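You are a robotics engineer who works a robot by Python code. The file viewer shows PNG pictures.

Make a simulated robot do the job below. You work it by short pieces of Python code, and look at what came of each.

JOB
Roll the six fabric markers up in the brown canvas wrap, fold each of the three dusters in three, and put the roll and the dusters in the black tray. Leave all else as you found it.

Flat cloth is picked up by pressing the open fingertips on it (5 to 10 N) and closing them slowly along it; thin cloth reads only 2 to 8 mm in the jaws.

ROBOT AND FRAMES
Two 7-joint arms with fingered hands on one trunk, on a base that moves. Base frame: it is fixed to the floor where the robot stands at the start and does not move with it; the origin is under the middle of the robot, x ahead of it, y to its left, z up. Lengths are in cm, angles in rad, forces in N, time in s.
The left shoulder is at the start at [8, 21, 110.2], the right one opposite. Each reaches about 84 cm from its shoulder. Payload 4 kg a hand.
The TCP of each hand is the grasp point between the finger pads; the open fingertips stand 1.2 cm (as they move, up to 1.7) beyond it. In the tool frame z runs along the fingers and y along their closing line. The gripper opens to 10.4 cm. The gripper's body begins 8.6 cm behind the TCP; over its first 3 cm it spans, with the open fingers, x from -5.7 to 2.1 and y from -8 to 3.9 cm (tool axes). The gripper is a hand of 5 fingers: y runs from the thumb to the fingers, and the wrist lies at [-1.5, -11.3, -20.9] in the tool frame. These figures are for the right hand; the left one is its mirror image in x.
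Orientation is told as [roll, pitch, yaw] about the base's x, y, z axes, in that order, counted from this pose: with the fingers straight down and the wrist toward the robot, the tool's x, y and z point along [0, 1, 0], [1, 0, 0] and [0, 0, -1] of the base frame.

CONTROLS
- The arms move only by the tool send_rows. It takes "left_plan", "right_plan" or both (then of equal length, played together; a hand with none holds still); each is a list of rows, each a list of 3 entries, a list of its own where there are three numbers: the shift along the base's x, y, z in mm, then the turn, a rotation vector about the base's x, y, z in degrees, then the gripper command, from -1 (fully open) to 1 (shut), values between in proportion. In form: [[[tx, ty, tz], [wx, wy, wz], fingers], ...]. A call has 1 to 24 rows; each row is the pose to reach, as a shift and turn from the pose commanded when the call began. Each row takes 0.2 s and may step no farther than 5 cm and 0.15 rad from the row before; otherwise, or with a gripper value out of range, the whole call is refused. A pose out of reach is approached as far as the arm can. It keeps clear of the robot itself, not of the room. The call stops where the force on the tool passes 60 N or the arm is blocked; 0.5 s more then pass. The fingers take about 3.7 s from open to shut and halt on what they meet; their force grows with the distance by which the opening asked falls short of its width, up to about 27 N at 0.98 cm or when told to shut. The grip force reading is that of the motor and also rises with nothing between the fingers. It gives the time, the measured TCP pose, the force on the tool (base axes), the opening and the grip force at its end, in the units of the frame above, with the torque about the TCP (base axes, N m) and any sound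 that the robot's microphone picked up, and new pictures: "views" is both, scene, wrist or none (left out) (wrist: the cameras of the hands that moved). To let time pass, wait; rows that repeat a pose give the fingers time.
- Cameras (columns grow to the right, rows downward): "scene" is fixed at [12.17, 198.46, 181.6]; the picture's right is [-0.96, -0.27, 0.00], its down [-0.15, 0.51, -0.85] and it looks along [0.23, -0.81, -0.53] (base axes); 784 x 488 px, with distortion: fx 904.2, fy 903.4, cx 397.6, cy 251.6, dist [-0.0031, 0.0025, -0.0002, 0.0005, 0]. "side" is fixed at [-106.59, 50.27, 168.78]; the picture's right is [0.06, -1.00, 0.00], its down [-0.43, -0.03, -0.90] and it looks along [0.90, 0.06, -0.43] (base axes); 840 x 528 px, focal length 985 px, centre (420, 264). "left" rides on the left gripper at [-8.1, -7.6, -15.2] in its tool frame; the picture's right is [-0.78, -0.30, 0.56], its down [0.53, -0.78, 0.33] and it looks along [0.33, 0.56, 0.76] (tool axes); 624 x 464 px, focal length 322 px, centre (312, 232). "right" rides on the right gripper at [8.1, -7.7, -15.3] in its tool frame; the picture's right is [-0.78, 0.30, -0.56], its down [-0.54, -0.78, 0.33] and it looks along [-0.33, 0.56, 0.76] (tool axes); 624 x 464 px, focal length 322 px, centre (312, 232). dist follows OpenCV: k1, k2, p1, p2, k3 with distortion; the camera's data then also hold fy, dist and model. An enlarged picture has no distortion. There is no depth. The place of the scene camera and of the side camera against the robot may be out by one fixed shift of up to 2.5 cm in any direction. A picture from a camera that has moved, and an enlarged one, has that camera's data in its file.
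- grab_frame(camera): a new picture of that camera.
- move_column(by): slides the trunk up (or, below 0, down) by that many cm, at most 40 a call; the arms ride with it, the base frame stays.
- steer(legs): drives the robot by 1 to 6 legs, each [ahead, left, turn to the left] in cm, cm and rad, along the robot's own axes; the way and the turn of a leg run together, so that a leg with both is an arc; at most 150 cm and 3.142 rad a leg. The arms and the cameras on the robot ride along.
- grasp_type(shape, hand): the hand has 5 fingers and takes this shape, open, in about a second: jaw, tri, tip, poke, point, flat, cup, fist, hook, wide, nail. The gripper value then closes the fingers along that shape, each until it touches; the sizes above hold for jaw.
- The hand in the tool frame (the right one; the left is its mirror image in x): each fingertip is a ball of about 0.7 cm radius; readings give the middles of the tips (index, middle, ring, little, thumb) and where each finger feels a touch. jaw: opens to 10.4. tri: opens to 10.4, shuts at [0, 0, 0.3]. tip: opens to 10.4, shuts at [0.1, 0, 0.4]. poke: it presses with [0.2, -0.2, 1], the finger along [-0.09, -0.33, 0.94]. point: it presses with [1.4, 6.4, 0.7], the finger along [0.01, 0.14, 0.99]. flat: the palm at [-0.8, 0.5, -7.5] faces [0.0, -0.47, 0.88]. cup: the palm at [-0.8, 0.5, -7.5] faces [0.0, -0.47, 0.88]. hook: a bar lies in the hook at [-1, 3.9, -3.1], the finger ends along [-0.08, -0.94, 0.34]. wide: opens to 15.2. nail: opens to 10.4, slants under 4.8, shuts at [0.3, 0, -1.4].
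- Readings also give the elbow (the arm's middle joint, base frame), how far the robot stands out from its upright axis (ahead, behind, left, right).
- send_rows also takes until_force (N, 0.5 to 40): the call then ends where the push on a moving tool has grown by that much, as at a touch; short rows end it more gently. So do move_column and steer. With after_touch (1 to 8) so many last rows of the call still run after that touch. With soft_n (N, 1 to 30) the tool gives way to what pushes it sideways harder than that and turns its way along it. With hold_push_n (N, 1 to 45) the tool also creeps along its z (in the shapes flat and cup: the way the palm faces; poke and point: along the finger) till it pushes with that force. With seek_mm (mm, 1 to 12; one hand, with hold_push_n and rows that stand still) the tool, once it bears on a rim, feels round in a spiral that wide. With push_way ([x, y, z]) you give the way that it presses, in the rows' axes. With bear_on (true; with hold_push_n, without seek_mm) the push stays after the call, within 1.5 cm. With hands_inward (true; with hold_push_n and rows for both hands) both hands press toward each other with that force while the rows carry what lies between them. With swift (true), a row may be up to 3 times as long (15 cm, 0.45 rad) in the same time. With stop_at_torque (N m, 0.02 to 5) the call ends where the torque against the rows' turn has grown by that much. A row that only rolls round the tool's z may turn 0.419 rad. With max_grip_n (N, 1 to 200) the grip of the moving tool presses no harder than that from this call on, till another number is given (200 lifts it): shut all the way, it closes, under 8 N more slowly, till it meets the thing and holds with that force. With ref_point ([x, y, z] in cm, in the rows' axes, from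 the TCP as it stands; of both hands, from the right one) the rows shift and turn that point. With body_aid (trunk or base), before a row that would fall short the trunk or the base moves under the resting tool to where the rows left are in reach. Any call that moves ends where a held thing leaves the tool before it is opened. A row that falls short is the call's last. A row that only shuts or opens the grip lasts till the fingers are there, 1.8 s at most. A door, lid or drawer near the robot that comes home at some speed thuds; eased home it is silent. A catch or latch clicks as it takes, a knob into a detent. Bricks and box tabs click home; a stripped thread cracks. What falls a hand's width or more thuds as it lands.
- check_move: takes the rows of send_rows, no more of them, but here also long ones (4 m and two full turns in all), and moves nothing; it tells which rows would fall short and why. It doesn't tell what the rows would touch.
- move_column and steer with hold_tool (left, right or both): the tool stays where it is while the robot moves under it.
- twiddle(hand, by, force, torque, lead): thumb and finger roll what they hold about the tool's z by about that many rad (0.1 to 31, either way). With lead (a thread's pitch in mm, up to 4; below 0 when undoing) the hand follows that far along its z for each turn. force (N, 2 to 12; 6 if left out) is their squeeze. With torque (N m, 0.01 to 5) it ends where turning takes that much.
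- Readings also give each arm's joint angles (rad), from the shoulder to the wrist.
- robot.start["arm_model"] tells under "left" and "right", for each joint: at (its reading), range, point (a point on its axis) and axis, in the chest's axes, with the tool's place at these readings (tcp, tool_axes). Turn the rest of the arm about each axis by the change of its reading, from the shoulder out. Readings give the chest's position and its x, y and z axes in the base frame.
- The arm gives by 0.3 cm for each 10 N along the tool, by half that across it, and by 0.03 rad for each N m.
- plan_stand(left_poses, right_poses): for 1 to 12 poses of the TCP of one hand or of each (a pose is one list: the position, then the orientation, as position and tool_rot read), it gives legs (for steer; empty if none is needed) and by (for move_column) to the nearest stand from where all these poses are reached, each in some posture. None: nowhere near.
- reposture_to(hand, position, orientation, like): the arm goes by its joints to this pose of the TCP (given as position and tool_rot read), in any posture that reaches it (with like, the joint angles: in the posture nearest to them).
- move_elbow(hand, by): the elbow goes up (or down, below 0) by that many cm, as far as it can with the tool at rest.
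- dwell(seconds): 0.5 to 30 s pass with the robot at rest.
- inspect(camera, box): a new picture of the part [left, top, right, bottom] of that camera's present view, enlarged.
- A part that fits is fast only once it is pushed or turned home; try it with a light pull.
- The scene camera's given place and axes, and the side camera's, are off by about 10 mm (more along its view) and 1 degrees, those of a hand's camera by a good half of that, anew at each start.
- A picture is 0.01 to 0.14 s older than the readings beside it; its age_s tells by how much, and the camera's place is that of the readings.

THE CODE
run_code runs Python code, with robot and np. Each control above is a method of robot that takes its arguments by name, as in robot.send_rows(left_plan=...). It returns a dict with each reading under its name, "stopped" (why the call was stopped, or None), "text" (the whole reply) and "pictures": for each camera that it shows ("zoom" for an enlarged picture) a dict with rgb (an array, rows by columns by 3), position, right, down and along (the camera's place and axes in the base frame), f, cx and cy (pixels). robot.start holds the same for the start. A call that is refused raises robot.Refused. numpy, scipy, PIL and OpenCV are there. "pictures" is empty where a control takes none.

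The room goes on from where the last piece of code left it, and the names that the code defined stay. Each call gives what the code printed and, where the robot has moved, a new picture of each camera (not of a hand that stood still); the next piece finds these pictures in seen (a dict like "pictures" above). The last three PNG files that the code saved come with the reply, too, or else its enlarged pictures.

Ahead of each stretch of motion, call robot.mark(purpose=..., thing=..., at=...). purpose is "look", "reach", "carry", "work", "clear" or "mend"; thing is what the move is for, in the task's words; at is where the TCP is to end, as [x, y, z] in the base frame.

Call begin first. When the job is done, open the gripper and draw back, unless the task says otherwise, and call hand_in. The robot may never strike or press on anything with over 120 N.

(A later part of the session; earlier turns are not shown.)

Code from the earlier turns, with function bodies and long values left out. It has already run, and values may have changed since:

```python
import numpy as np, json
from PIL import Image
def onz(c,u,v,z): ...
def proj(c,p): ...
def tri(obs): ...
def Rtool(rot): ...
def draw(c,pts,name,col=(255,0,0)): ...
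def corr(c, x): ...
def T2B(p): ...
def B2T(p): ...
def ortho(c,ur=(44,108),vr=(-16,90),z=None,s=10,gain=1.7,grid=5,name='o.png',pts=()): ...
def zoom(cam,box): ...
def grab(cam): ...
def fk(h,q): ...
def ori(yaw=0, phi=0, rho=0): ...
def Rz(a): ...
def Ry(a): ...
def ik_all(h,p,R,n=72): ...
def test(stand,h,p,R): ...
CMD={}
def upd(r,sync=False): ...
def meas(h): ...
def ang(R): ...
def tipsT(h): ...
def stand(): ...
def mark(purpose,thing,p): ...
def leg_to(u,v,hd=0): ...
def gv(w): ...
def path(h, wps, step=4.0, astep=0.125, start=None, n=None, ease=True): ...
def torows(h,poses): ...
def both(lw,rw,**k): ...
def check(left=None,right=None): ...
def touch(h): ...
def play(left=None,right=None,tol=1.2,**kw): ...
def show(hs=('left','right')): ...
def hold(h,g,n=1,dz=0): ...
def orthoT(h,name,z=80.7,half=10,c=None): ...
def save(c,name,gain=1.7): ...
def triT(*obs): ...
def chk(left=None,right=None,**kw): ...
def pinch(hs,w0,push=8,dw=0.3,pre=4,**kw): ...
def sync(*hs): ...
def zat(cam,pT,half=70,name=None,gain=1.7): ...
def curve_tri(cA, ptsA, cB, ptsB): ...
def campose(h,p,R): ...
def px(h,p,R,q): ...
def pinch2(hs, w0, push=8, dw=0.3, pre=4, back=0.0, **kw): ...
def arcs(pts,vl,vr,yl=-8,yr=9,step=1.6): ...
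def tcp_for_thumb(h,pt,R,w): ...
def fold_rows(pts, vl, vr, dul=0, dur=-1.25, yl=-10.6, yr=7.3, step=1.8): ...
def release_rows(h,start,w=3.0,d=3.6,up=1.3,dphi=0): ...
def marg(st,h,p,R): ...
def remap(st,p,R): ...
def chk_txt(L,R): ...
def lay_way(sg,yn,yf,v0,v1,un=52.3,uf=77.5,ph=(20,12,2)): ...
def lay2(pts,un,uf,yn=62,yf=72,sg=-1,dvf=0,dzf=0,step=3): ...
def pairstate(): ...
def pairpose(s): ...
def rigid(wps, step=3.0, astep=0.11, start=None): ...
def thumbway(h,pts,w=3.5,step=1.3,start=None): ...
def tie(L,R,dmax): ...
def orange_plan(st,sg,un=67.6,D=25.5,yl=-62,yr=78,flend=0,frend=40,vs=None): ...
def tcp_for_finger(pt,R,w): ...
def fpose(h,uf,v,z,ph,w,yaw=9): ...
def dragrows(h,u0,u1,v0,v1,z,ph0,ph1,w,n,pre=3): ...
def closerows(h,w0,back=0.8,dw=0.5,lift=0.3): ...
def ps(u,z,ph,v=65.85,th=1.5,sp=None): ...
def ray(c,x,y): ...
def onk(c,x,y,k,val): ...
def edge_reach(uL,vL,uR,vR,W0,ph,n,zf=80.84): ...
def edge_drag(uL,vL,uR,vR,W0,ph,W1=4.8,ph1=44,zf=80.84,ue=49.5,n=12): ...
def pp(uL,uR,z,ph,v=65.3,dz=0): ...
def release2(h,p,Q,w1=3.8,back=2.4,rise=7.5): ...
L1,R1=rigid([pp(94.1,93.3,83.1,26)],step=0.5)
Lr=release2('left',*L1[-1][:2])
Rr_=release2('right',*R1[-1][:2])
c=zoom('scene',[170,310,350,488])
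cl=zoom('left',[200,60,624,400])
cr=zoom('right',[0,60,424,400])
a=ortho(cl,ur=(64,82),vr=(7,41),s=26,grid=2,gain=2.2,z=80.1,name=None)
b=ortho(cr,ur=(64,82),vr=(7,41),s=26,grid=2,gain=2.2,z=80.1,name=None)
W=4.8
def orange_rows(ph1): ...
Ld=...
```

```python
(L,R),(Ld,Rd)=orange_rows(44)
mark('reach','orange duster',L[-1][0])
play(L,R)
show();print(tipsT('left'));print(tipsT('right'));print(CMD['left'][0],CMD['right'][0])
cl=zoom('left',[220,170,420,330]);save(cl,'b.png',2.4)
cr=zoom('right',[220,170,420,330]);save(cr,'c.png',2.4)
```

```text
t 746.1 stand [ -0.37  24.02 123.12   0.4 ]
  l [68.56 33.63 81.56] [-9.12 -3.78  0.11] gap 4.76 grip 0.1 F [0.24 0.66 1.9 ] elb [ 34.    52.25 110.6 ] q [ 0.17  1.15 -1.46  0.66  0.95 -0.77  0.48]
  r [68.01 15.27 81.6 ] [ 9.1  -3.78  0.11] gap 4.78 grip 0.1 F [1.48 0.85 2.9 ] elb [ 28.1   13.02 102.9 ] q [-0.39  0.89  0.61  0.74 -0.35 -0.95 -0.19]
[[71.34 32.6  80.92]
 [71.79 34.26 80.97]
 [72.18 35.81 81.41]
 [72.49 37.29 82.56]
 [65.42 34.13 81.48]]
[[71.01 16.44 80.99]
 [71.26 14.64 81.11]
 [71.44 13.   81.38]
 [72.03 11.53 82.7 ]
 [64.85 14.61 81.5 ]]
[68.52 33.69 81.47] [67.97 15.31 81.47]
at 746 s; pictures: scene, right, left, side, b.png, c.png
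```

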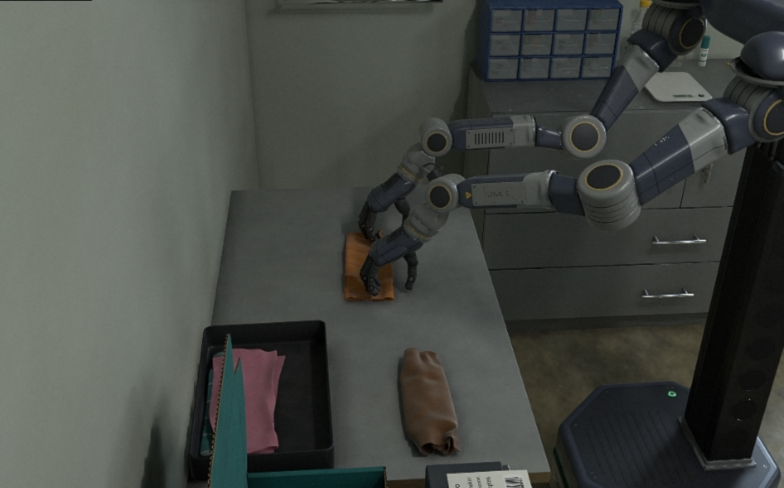

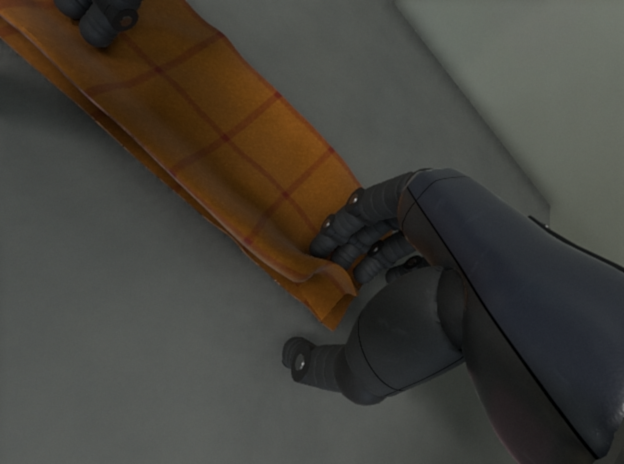

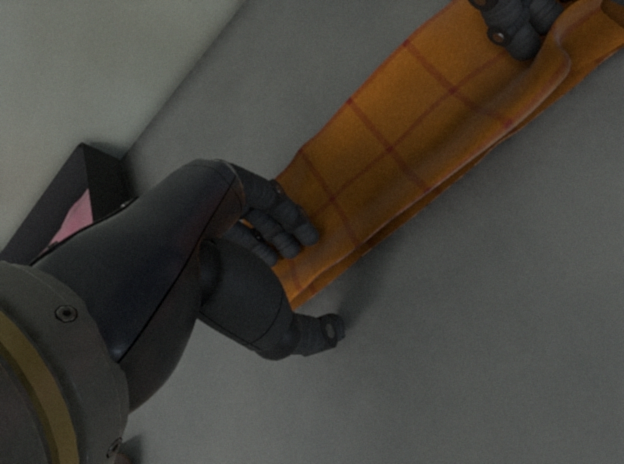

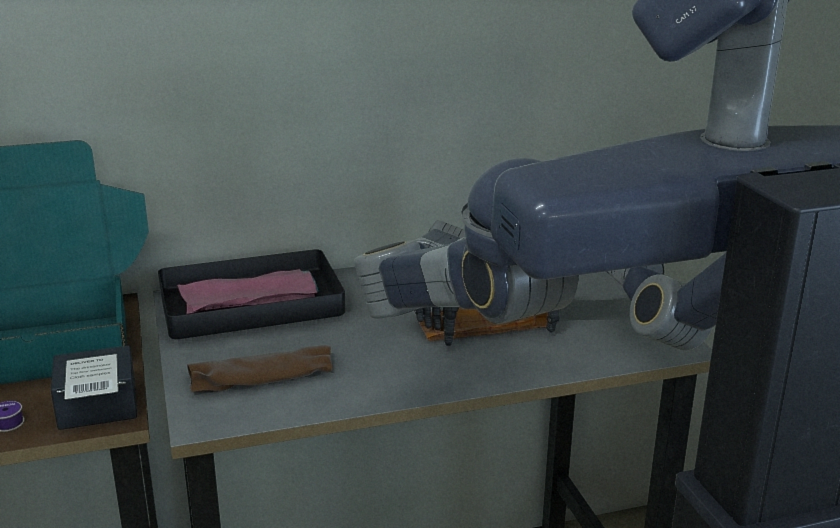

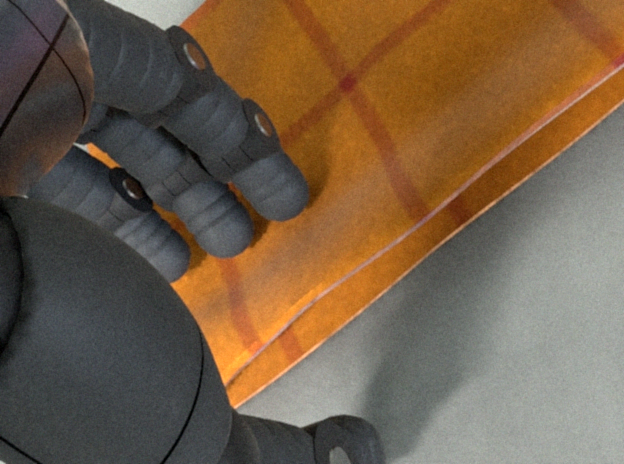

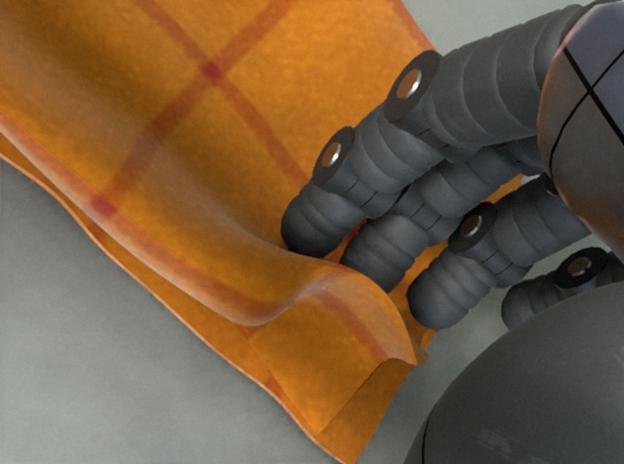

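```python
dz=lambda rows,a,b:[(p+[0,0,a+(b-a)*i/(len(rows)-1)],Q,g) for i,(p,Q,g) in enumerate(rows)]
mark('work','orange duster',Ld[-1][0])
play(dz(Ld,-0.1,-0.03),dz(Rd,-0.06,0))
show();print(tipsT('left'));print(tipsT('right'))
ortho(zat('scene',(52,24,80.5),70),ur=(42,62),vr=(7,41),s=28,grid=2,gain=1.9,z=80.5,name='a.png');
cl=zoom('left',[220,170,420,330]);save(cl,'b.png',2.6)
cr=zoom('right',[220,170,420,330]);save(cr,'c.png',2.6)
```

```text
t 750.3 stand [ -0.38  24.01 123.11   0.4 ]
  l [46.95 33.51 78.98] [-9.17 44.18  0.17] gap 4.83 grip 0.1 F [0.83 1.72 2.3 ] elb [10.94 62.29 98.5 ] q [ 1.29  0.56 -2.44  1.49 -1.39 -0.87  2.08]
  r [46.99 15.31 79.02] [ 8.93 44.   -0.11] gap 4.78 grip 0.1 F [ 0.86 -0.84  4.  ] elb [ 0.18 -4.53 95.2 ] q [-0.82 -0.32  0.27  1.5  -1.94 -0.43  2.13]
[[49.37 32.49 80.87]
 [49.6  34.22 80.88]
 [49.62 35.83 81.28]
 [49.07 37.46 82.11]
 [44.9  33.83 76.56]]
[[49.42 16.38 80.94]
 [49.65 14.52 80.93]
 [49.58 12.9  81.13]
 [49.09 11.27 82.28]
 [44.91 14.99 76.51]]
at 750 s; pictures: scene, right, left, side, a.png, b.png, c.png
```

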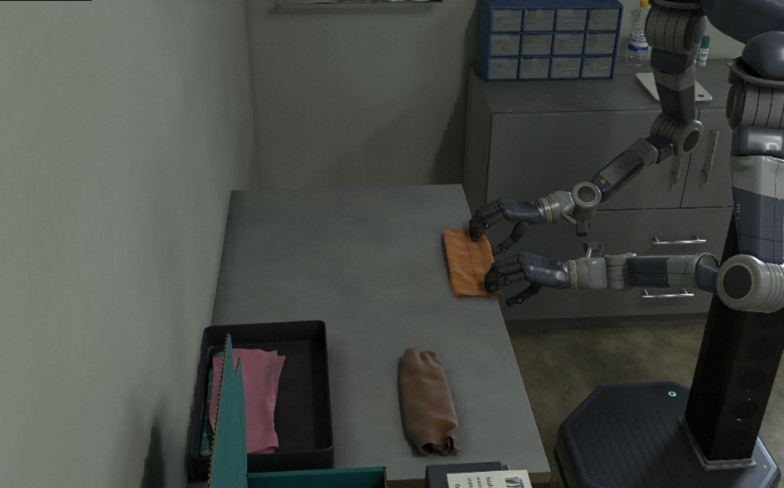

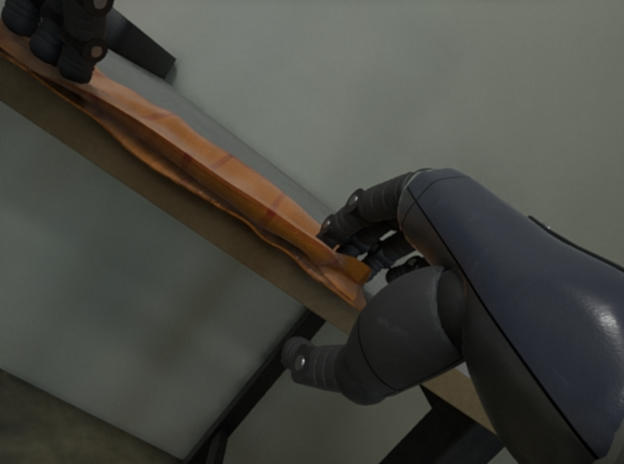

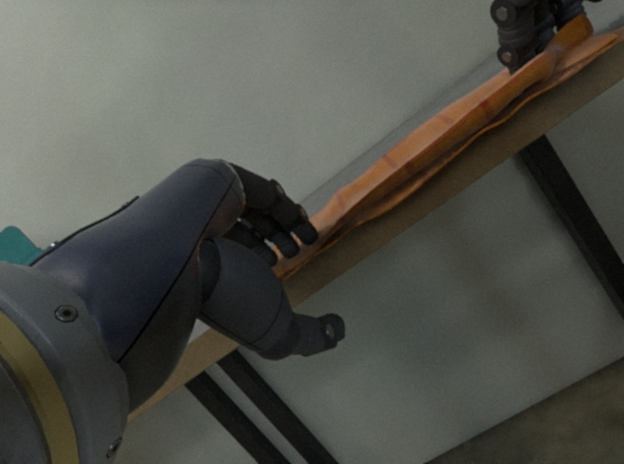

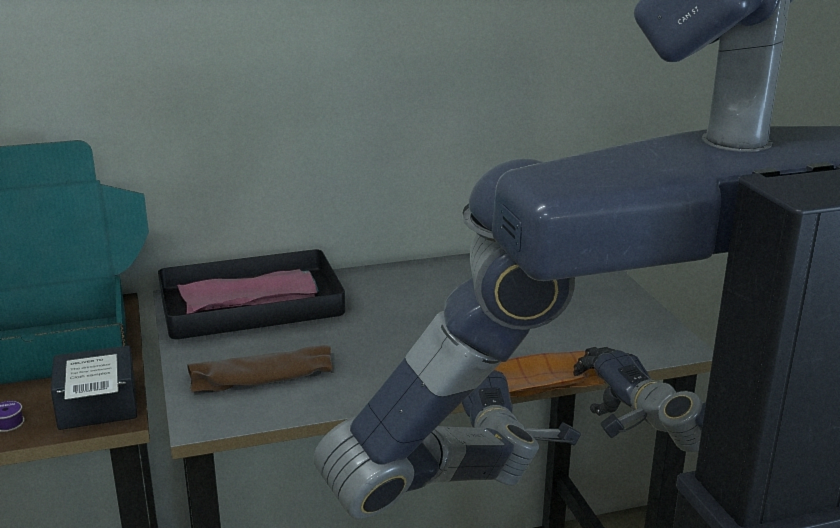

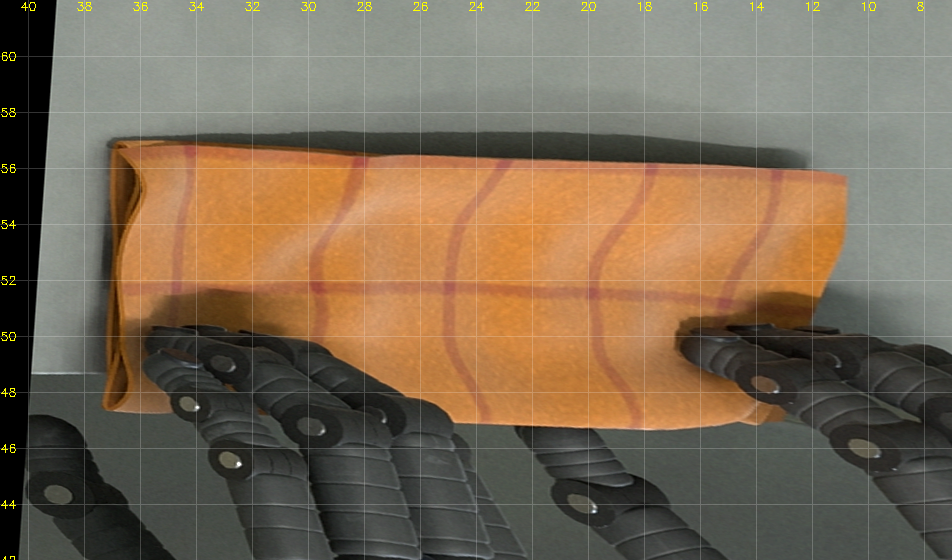

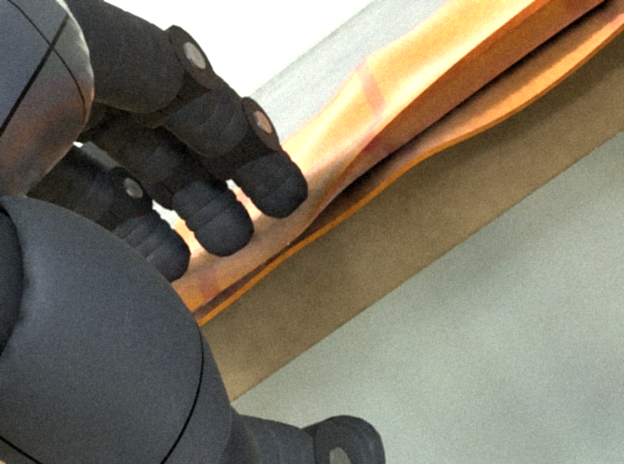

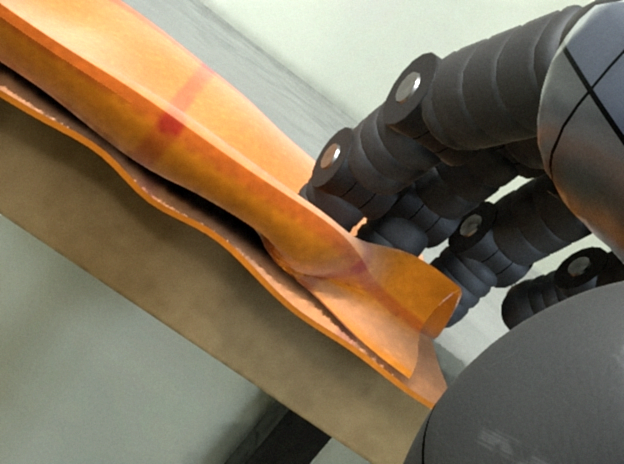

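```python
L=closerows('left',4.8);R=closerows('right',4.8)
mark('reach','orange duster',L[-1][0])
play(L,R,max_grip_n=16)
show()
zat('scene',(50,25,80.5),60,'a.png',1.9)
cl=zoom('left',[220,170,420,330]);save(cl,'b.png',2.6)
cr=zoom('right',[220,170,420,330]);save(cr,'c.png',2.6)
```

```text
t 753.2 stand [ -0.37  24.02 123.12   0.4 ]
  l [47.73 33.31 80.76] [-9.   44.12  0.11] gap 0.46 grip 15.8 F [0.99 1.56 0.6 ] elb [10.98 62.39 98.6 ] q [ 1.29  0.57 -2.4   1.55 -1.33 -0.85  2.  ]
  r [47.71 15.58 80.89] [ 8.93 44.12 -0.11] gap 0.51 grip 16.3 F [-0.83  2.11  2.2 ] elb [ 0.06 -3.96 95.1 ] q [-0.77 -0.3   0.25  1.56 -1.84 -0.38  2.  ]
at 753 s; pictures: scene, right, left, side, a.png, b.png, c.png
```

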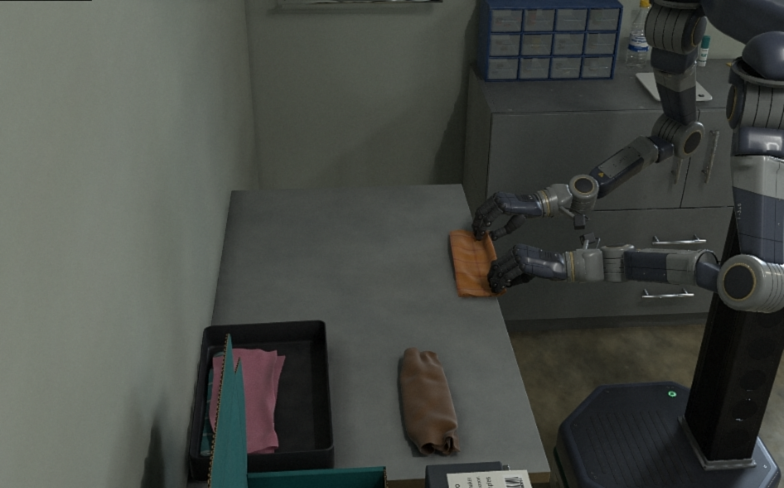

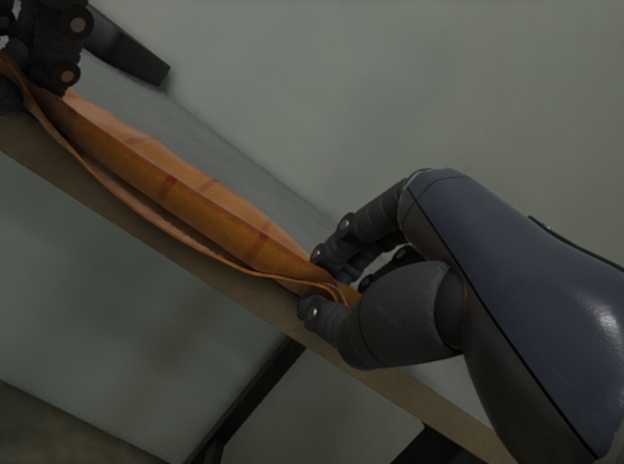

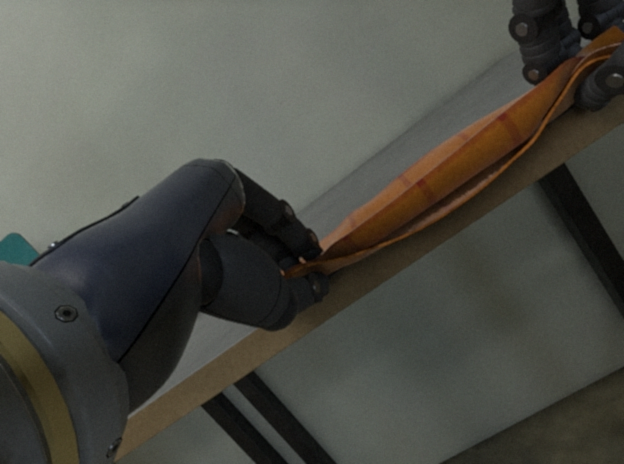

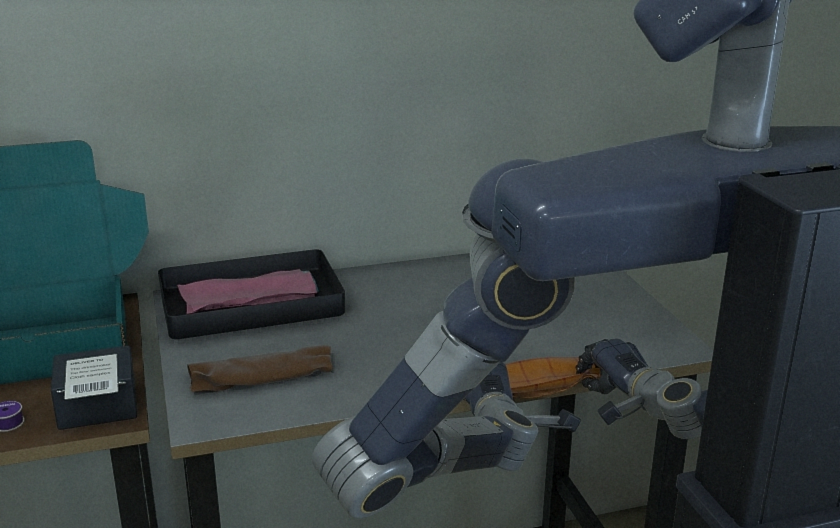

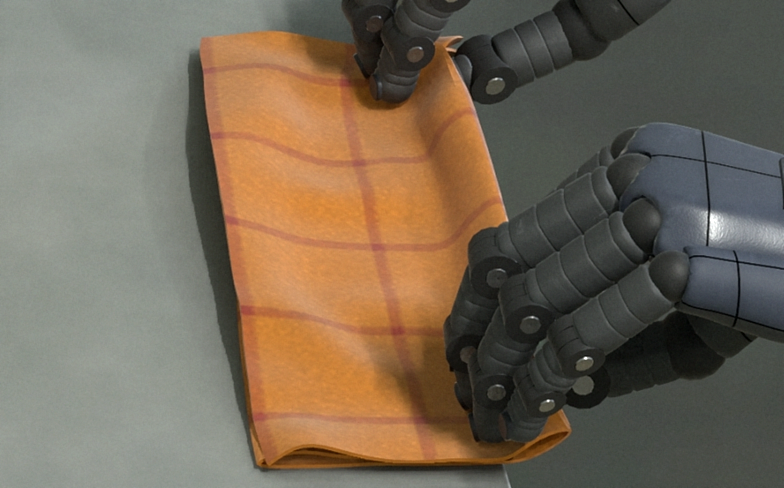

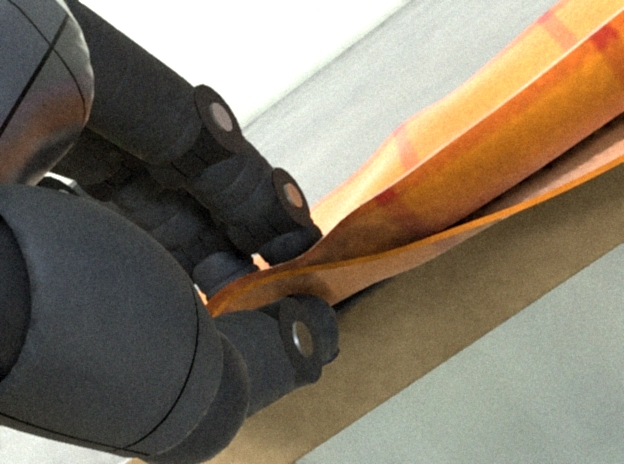

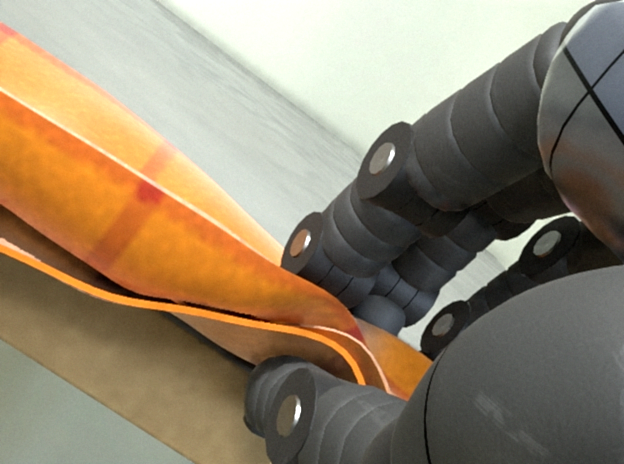

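```python
sync();s=pairstate();print(s)
SP=s[4]
L,R=rigid([ps(48.6,83.7,42,v=s[1],th=0),ps(52,89.5,37,v=s[1],th=0),ps(57,98.5,32,v=s[1],th=0)],step=2.8)
mark('carry','orange duster',(82,71,98.5))
ok=chk(L,R) and play(L,R)
show()
zat('scene',(57,28,92),70,'a.png',1.9)
```

```text
[47.72 24.44 80.83 -0.04 17.73 -0.13 -9.    8.93 44.12 44.12]
t 756.1 stand [ -0.38  24.01 123.08   0.4 ]
  l [57.03 33.37 98.39] [-9.17 32.2  -0.11] gap 0.44 grip 16.3 F [ 0.39  0.5  -1.8 ] elb [ 22.18  63.97 104.5 ] q [ 0.81  0.9  -1.62  1.87 -0.1  -0.98  1.11]
  r [57.02 15.67 98.27] [ 9.22 32.09  0.23] gap 0.16 grip 16.1 F [-1.33 -0.16 -0.9 ] elb [11.5   8.28 93.6 ] q [-0.77  0.25  0.6   1.88 -0.1  -0.88 -0.06]
at 756 s; pictures: scene, right, left, side, a.png
```

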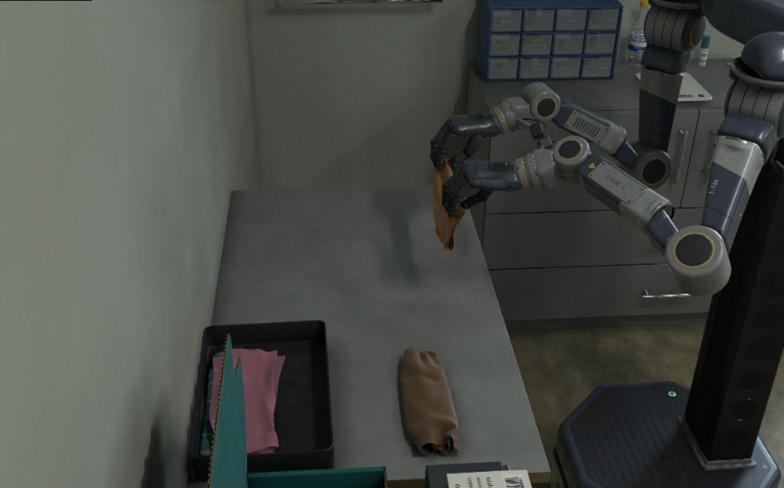

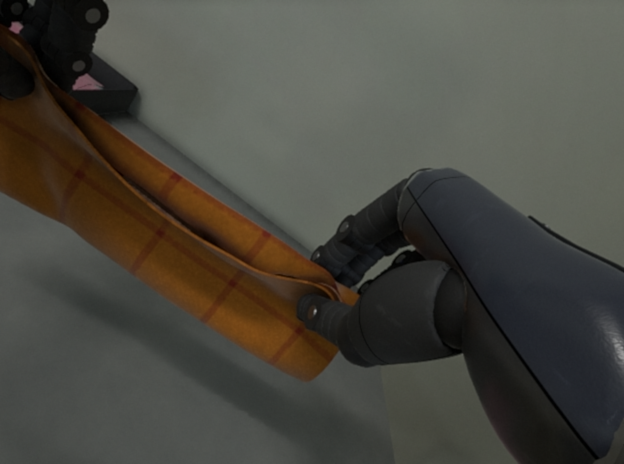

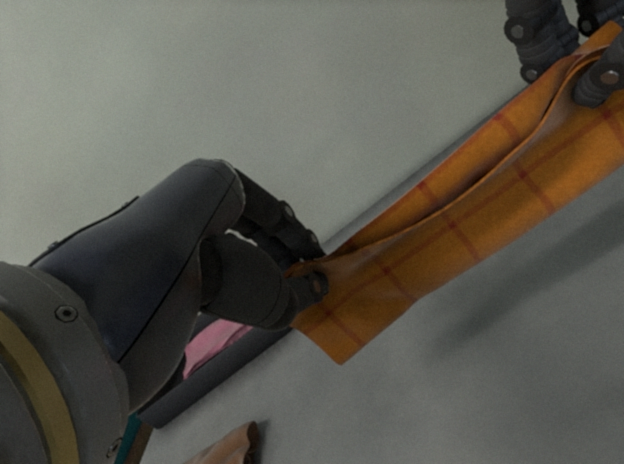

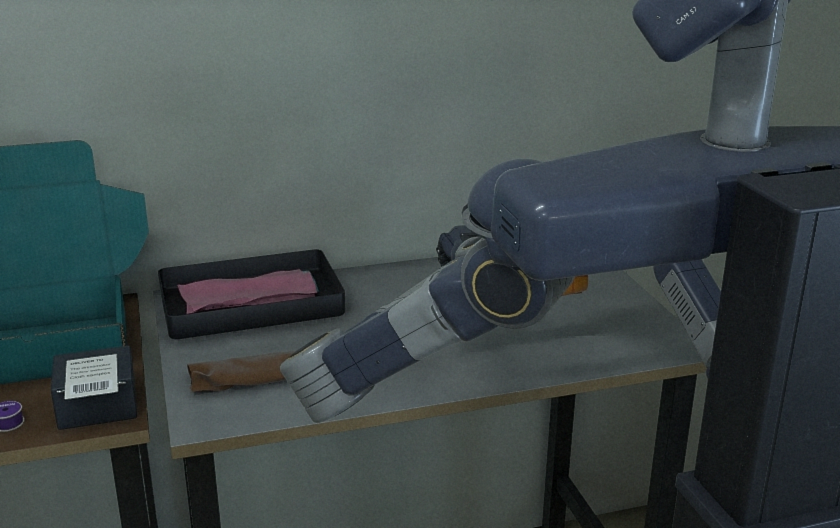

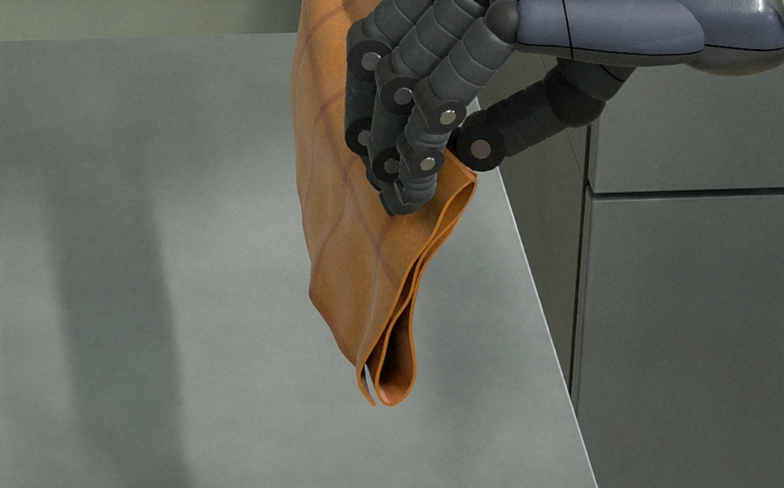

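```python
upd(robot.steer(legs=[leg_to(24,61.5,0)]),True)
sync();show()
cs=zat('scene',(83,70,92),50,'a.png',2.0)
cl=grab('left');cr=grab('right')
cd=zat('side',(84,70,92),70,'b.png',2.0)
for v in (74.5,75,75.5): print('L',onk(cl,341,364,1,v-62.5+ (CMD['left'][0][1]+CMD['right'][0][1])/2))
for v in (49.8,50.3,50.8): print('R',onk(cr,309,380,1,v-62.5+ (CMD['left'][0][1]+CMD['right'][0][1])/2))
print(triT((cl,553,213),(cr,204,321)),triT((cl,481,259),(cr,132,272)),triT((cl,416,302),(cr,62,222)))
```

```text
t 759.2 stand [ 24.67  60.75 123.08   0.34]
  l [81.76 70.13 98.32] [-9.06 31.68 -0.11] gap 0.44 grip 16.0 F [-0.8   0.72 -0.9 ] elb [ 47.03 100.6  104.6 ] q [ 0.81  0.91 -1.61  1.86 -0.08 -0.98  1.1 ]
  r [81.8  52.43 98.23] [ 9.33 32.09  0.23] gap 0.16 grip 16.1 F [-0.01 -1.49 -0.3 ] elb [36.22 44.85 93.6 ] q [-0.76  0.25  0.6   1.88 -0.1  -0.87 -0.06]
L [82.08 73.28 91.51]
L [83.09 73.78 90.57]
L [84.1  74.28 89.63]
R [82.25 48.58 92.78]
R [81.44 49.08 93.53]
R [80.63 49.58 94.27]
(array([82.18, 56.23, 92.03]), [0.05, 0.05]) (array([82.14, 61.25, 92.2 ]), [0.0, 0.0]) (array([83.38, 66.36, 91.19]), [0.01, 0.01])
at 759 s; pictures: scene, right, left, side, a.png, b.png
```

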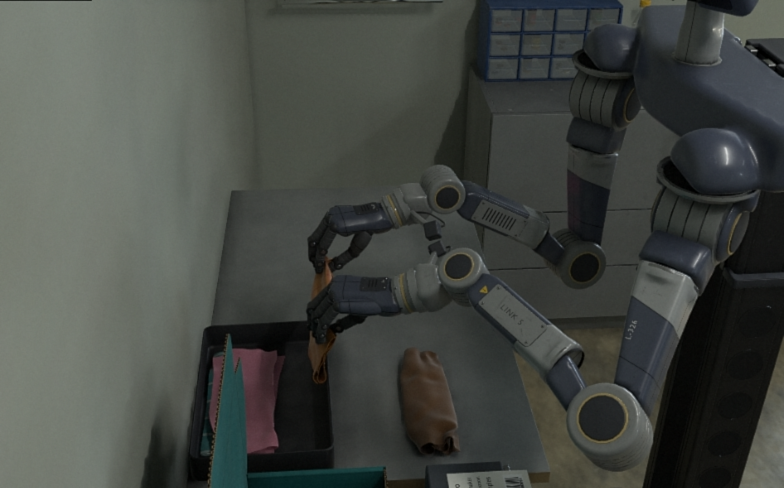

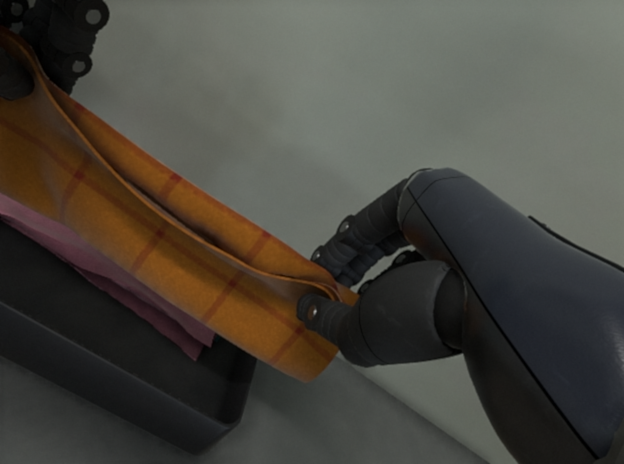

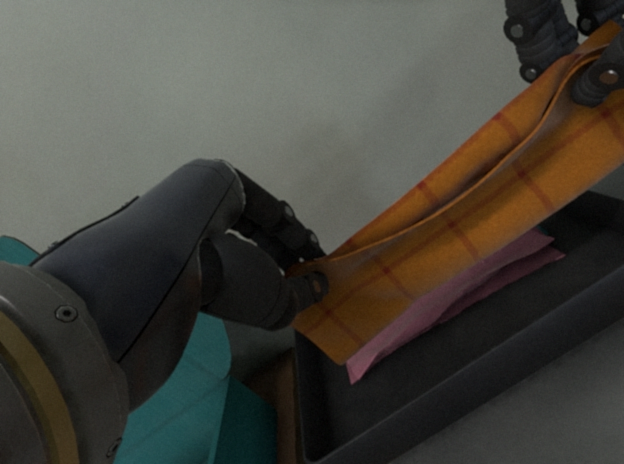

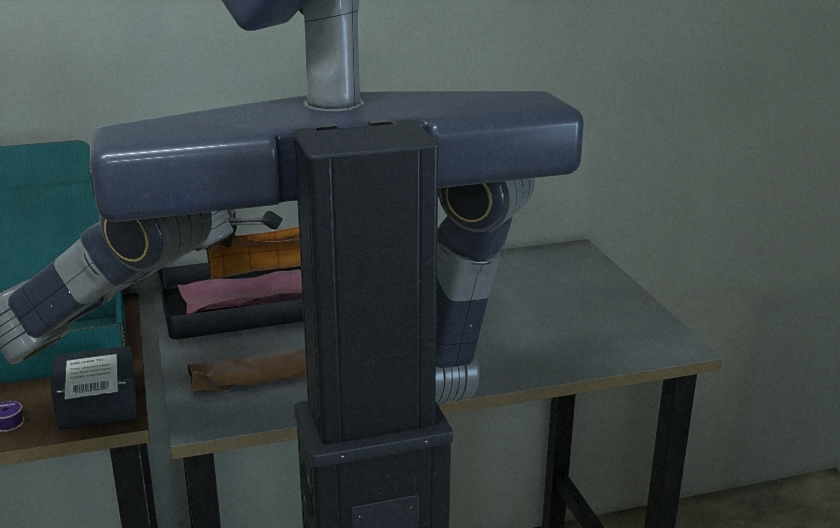

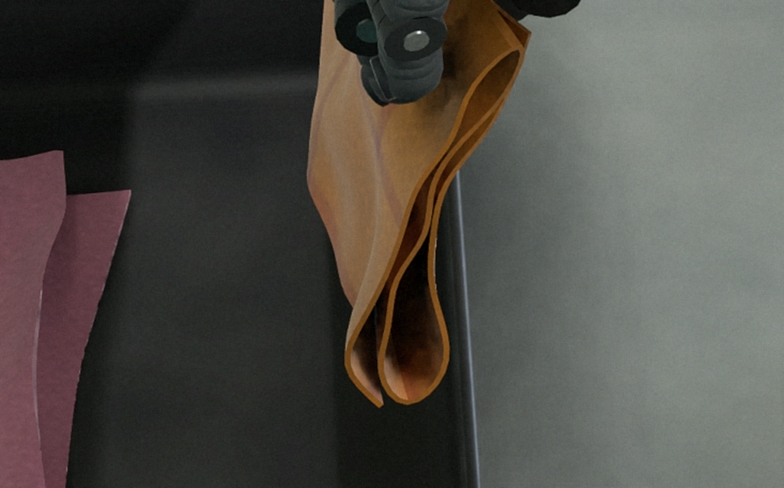

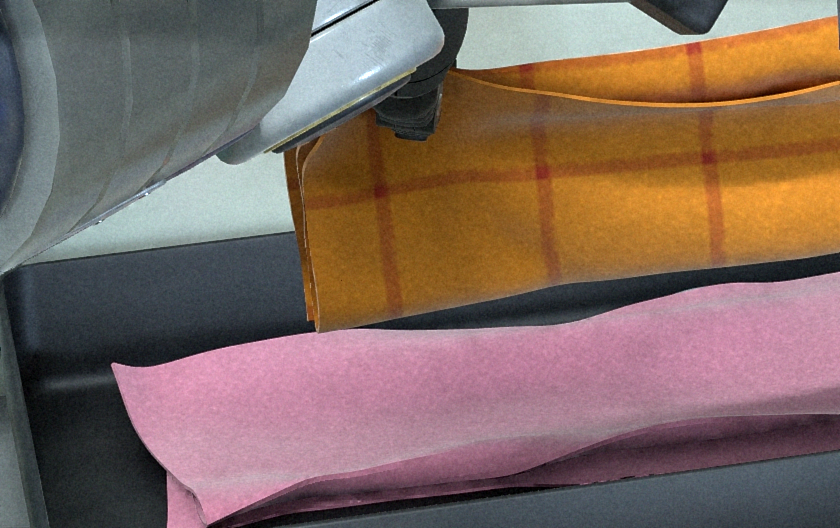

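```python
L,R=rigid([pp(94.5,94.5,97.8,32,v=64.3),pp(99.2,99.5,94.5,32,v=65.5),pp(99.6,99.9,91.6,32,v=65.5)],step=2.8)
L2,R2=rigid([pp(99.5,99.7,90.0,32,v=65.5,dz=-0.3),pp(98.0,98.2,87.7,31,v=65.5,dz=-0.3),pp(96.1,96.4,85.5,29,v=65.5,dz=-0.3),pp(94.6,94.9,84.15,27,v=65.5,dz=-0.3)],step=1.4,start=pp(99.6,99.9,91.6,32,v=65.5))
print(len(L),len(L2),chk_txt(L+L2,R+R2)[:300])
mark('carry','orange duster',L2[-1][0])
if chk(L+L2,R+R2): play(L+L2,R+R2)
show()
cs=zoom('scene',[195,325,315,480]);save(cs,'a.png',2.6)
cl=zoom('left',[280,40,620,330]);save(cl,'b.png',2.8)
cr=zoom('right',[20,40,380,340]);save(cr,'c.png',2.8)
```

```text
9 8 every row is in reach
t 763.8 stand [ 24.67  60.76 123.06   0.34]
  l [94.56 74.23 84.07] [-7.8  26.99 -0.17] gap 0.44 grip 15.9 F [0.51 0.24 0.2 ] elb [ 50.68  95.13 103.3 ] q [ 0.52  0.86 -1.43  1.05 -0.11 -0.45  1.13]
  r [94.91 56.58 84.32] [10.14 26.87 -0.23] gap 0.16 grip 16.0 F [ 2.1  -0.65 -0.1 ] elb [45.57 49.24 97.5 ] q [-0.55  0.61  0.56  0.99 -0.15 -0.41 -0.18]
at 764 s; pictures: scene, right, left, side, a.png, b.png, c.png
```

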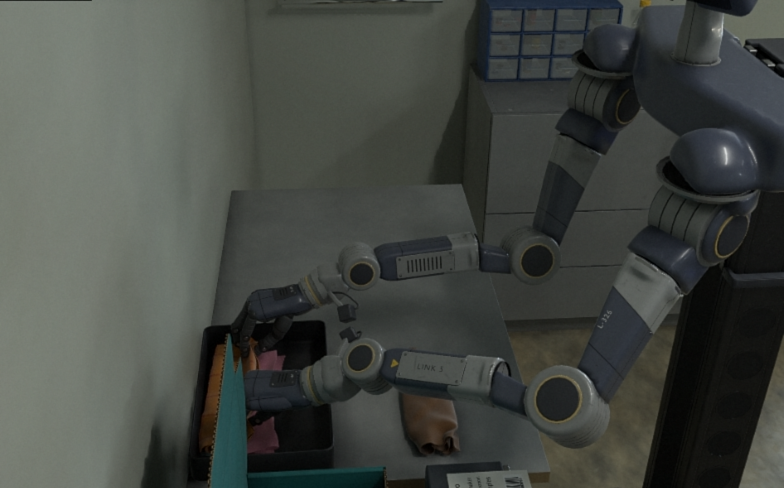

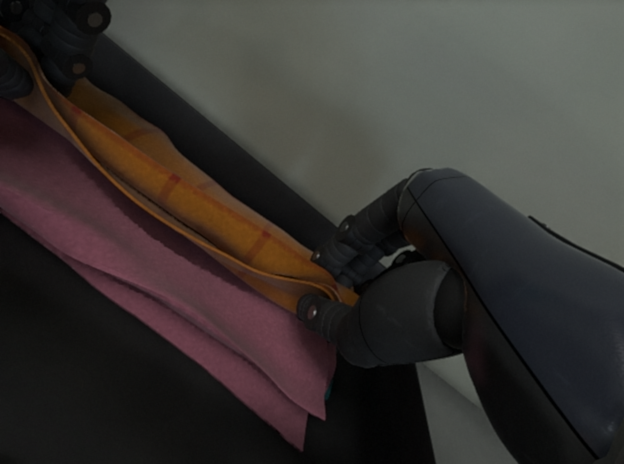

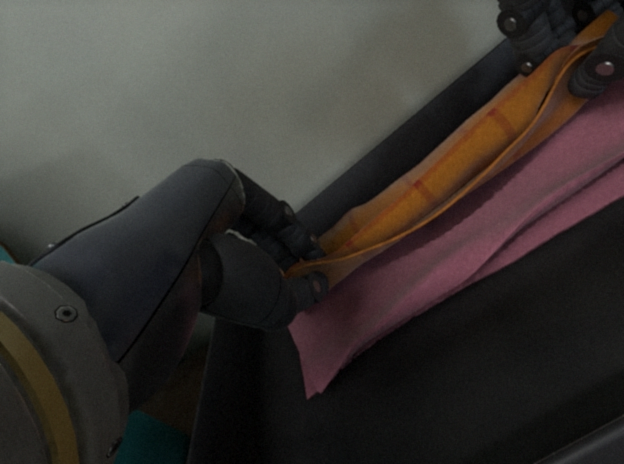

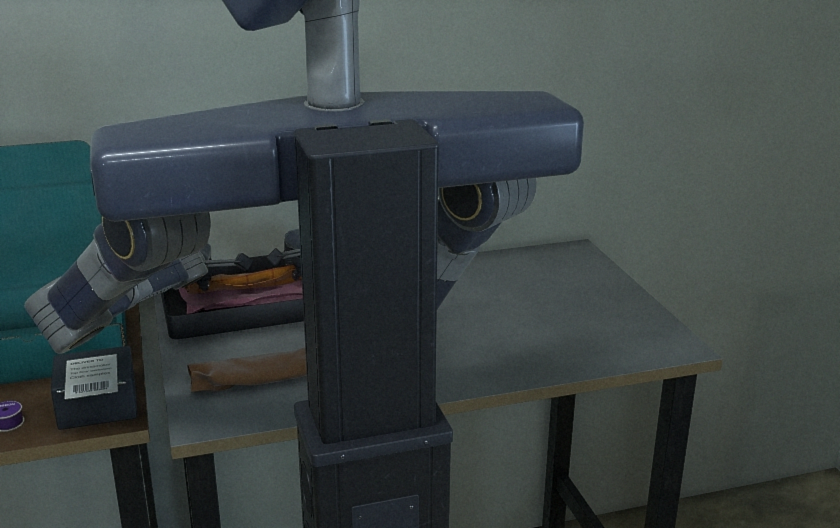

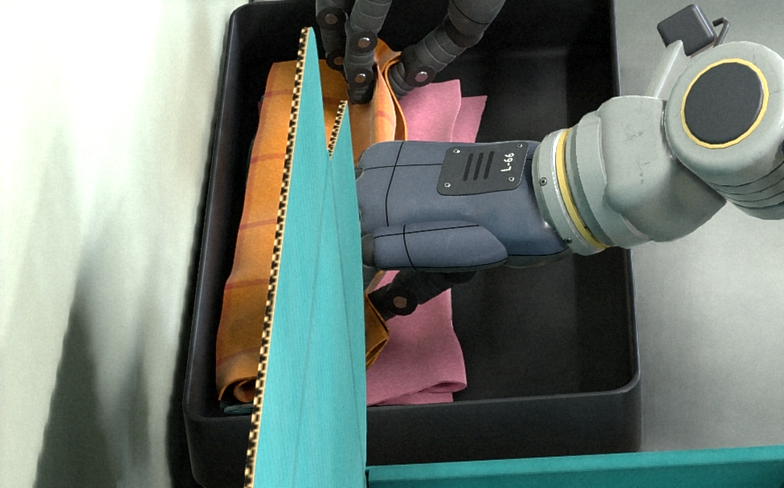

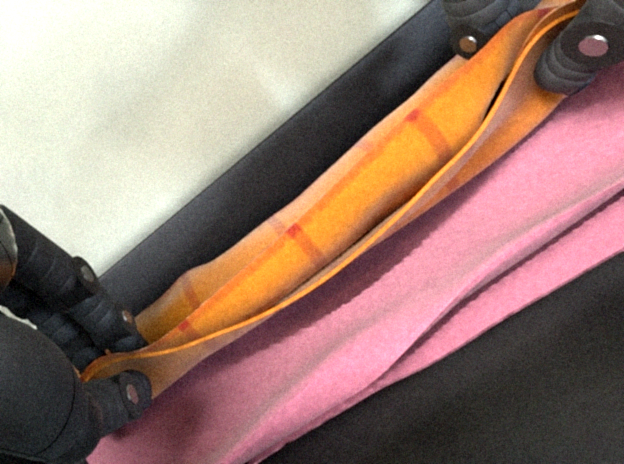

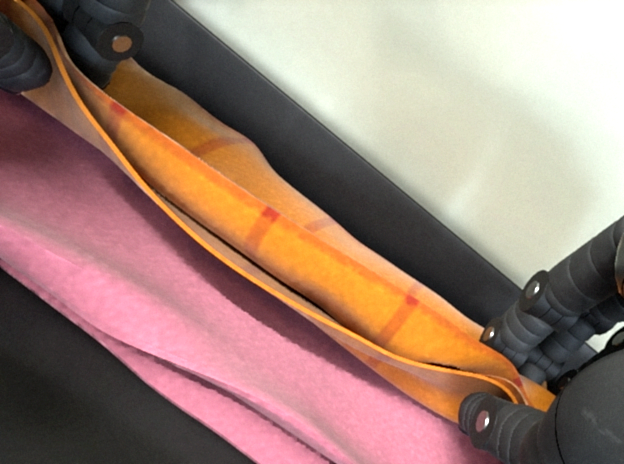

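```python
for nm,a,b in [('fold mid',(293,231),(270,213)),('fold R',(413,116),(412,299)),('fold L',(184,326),(117,108)),('far mid',(270,212),(336,221)),('far L',(185,272),(244,139))]:
    print(nm,triT((cl,*a),(cr,*b)))
ortho(cs,ur=(84,106),vr=(48,84),s=24,grid=2,gain=2.2,z=83.5,name='a.png');
```

```text
fold mid (array([94.49, 66.03, 85.13]), [0.11, 0.11])
fold R (array([94.64, 61.  , 85.77]), [0.08, 0.08])
fold L (array([94.32, 71.04, 84.84]), [0.11, 0.11])
far mid (array([101.6 ,  65.39,  82.44]), [0.21, 0.21])
far L (array([101.14,  70.35,  82.99]), [0.19, 0.19])
at 764 s; pictures: a.png
```

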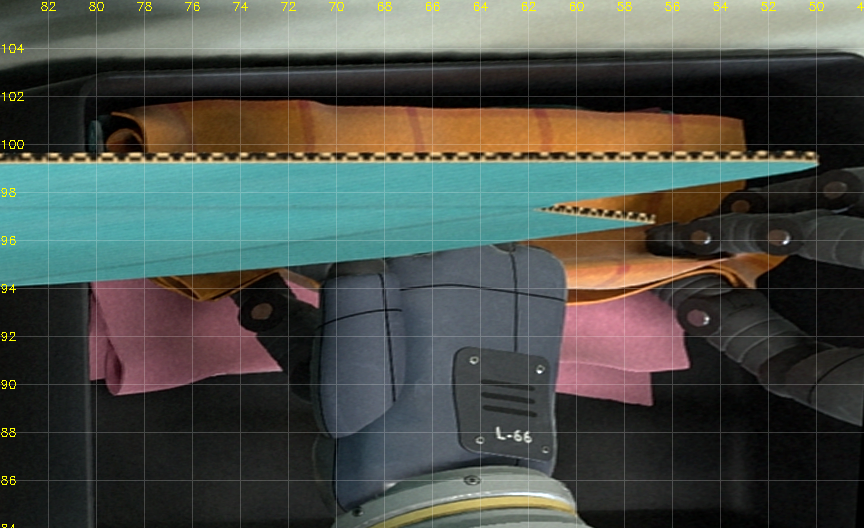

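```python
L1,R1=rigid([pp(93.5,93.8,83.85,30,v=65.5,dz=-0.3)],step=0.5)
Lr=release2('left',*L1[-1][:2],back=2.8,rise=7);Rr_=release2('right',*R1[-1][:2],back=2.8,rise=7)
for p,Q,g in Lr:
    w=(1-g)*5.2;print(np.round(p,1),np.round(p+Q@np.array([0,-(w/2+0.8),0.3]),1),np.round(p+Q@np.array([0,-7,-8.6]),1))
if chk(L1+Lr,R1+Rr_):
    mark('carry','orange duster',L1[-1][0]);play(L1,R1)
    mark('clear','orange duster',Lr[-1][0]);play(Lr,Rr_)
show()
c=zoom('scene',[170,310,350,488]);save(c,'a.png',2.4)
cl=grab('left');cr=grab('right');save(cl,'b.png',2.4);save(cr,'c.png',2.4)
```

```text
[93.3 74.4 83.9] [92.1 74.6 82.9] [83.  75.8 87.8]
[93.  74.4 84.1] [91.7 74.6 82.9] [82.8 75.9 88. ]
[92.8 74.5 84.2] [91.2 74.7 83. ] [82.5 75.9 88.2]
[92.6 74.5 84.4] [90.7 74.8 83. ] [82.3 75.9 88.4]
[92.3 74.5 84.6] [90.3 74.8 83. ] [82.1 76.  88.5]
[92.1 74.6 84.8] [89.8 74.9 83.1] [81.8 76.  88.7]
[91.1 74.7 84.8] [88.8 75.  83.2] [81.  76.1 89.1]
[89.3 75.  85.5] [86.9 75.3 84. ] [79.5 76.3 90.5]
[88.5 75.1 87.2] [85.9 75.4 85.9] [79.  76.4 92.9]
[87.8 75.2 89. ] [85.2 75.5 87.9] [78.7 76.5 95.2]
[87.2 75.3 90.9] [84.5 75.6 89.8] [78.3 76.5 97.3]
[86.8 75.3 91.8] [84.2 75.7 90.8] [78.1 76.5 98.4]
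t 768.6 stand [ 24.67  60.76 123.05   0.34]
  l [86.77 75.27 91.84] [-8.2  13.92  0.11] gap 4.0 grip 0.0 F [ 1.28  3.26 -1.6 ] elb [ 50.68 101.3  109.2 ] q [ 0.72  1.09 -1.56  1.51  0.45 -0.88  0.88]
  r [87.11 55.43 92.01] [ 9.91 14.21  0.  ] gap 4.14 grip 0.2 F [ 0.33 -0.55  1.1 ] elb [43.89 50.48 97.1 ] q [-0.68  0.58  0.59  1.46 -0.23 -1.05 -0.13]
at 769 s; pictures: scene, right, left, side, a.png, b.png, c.png
```

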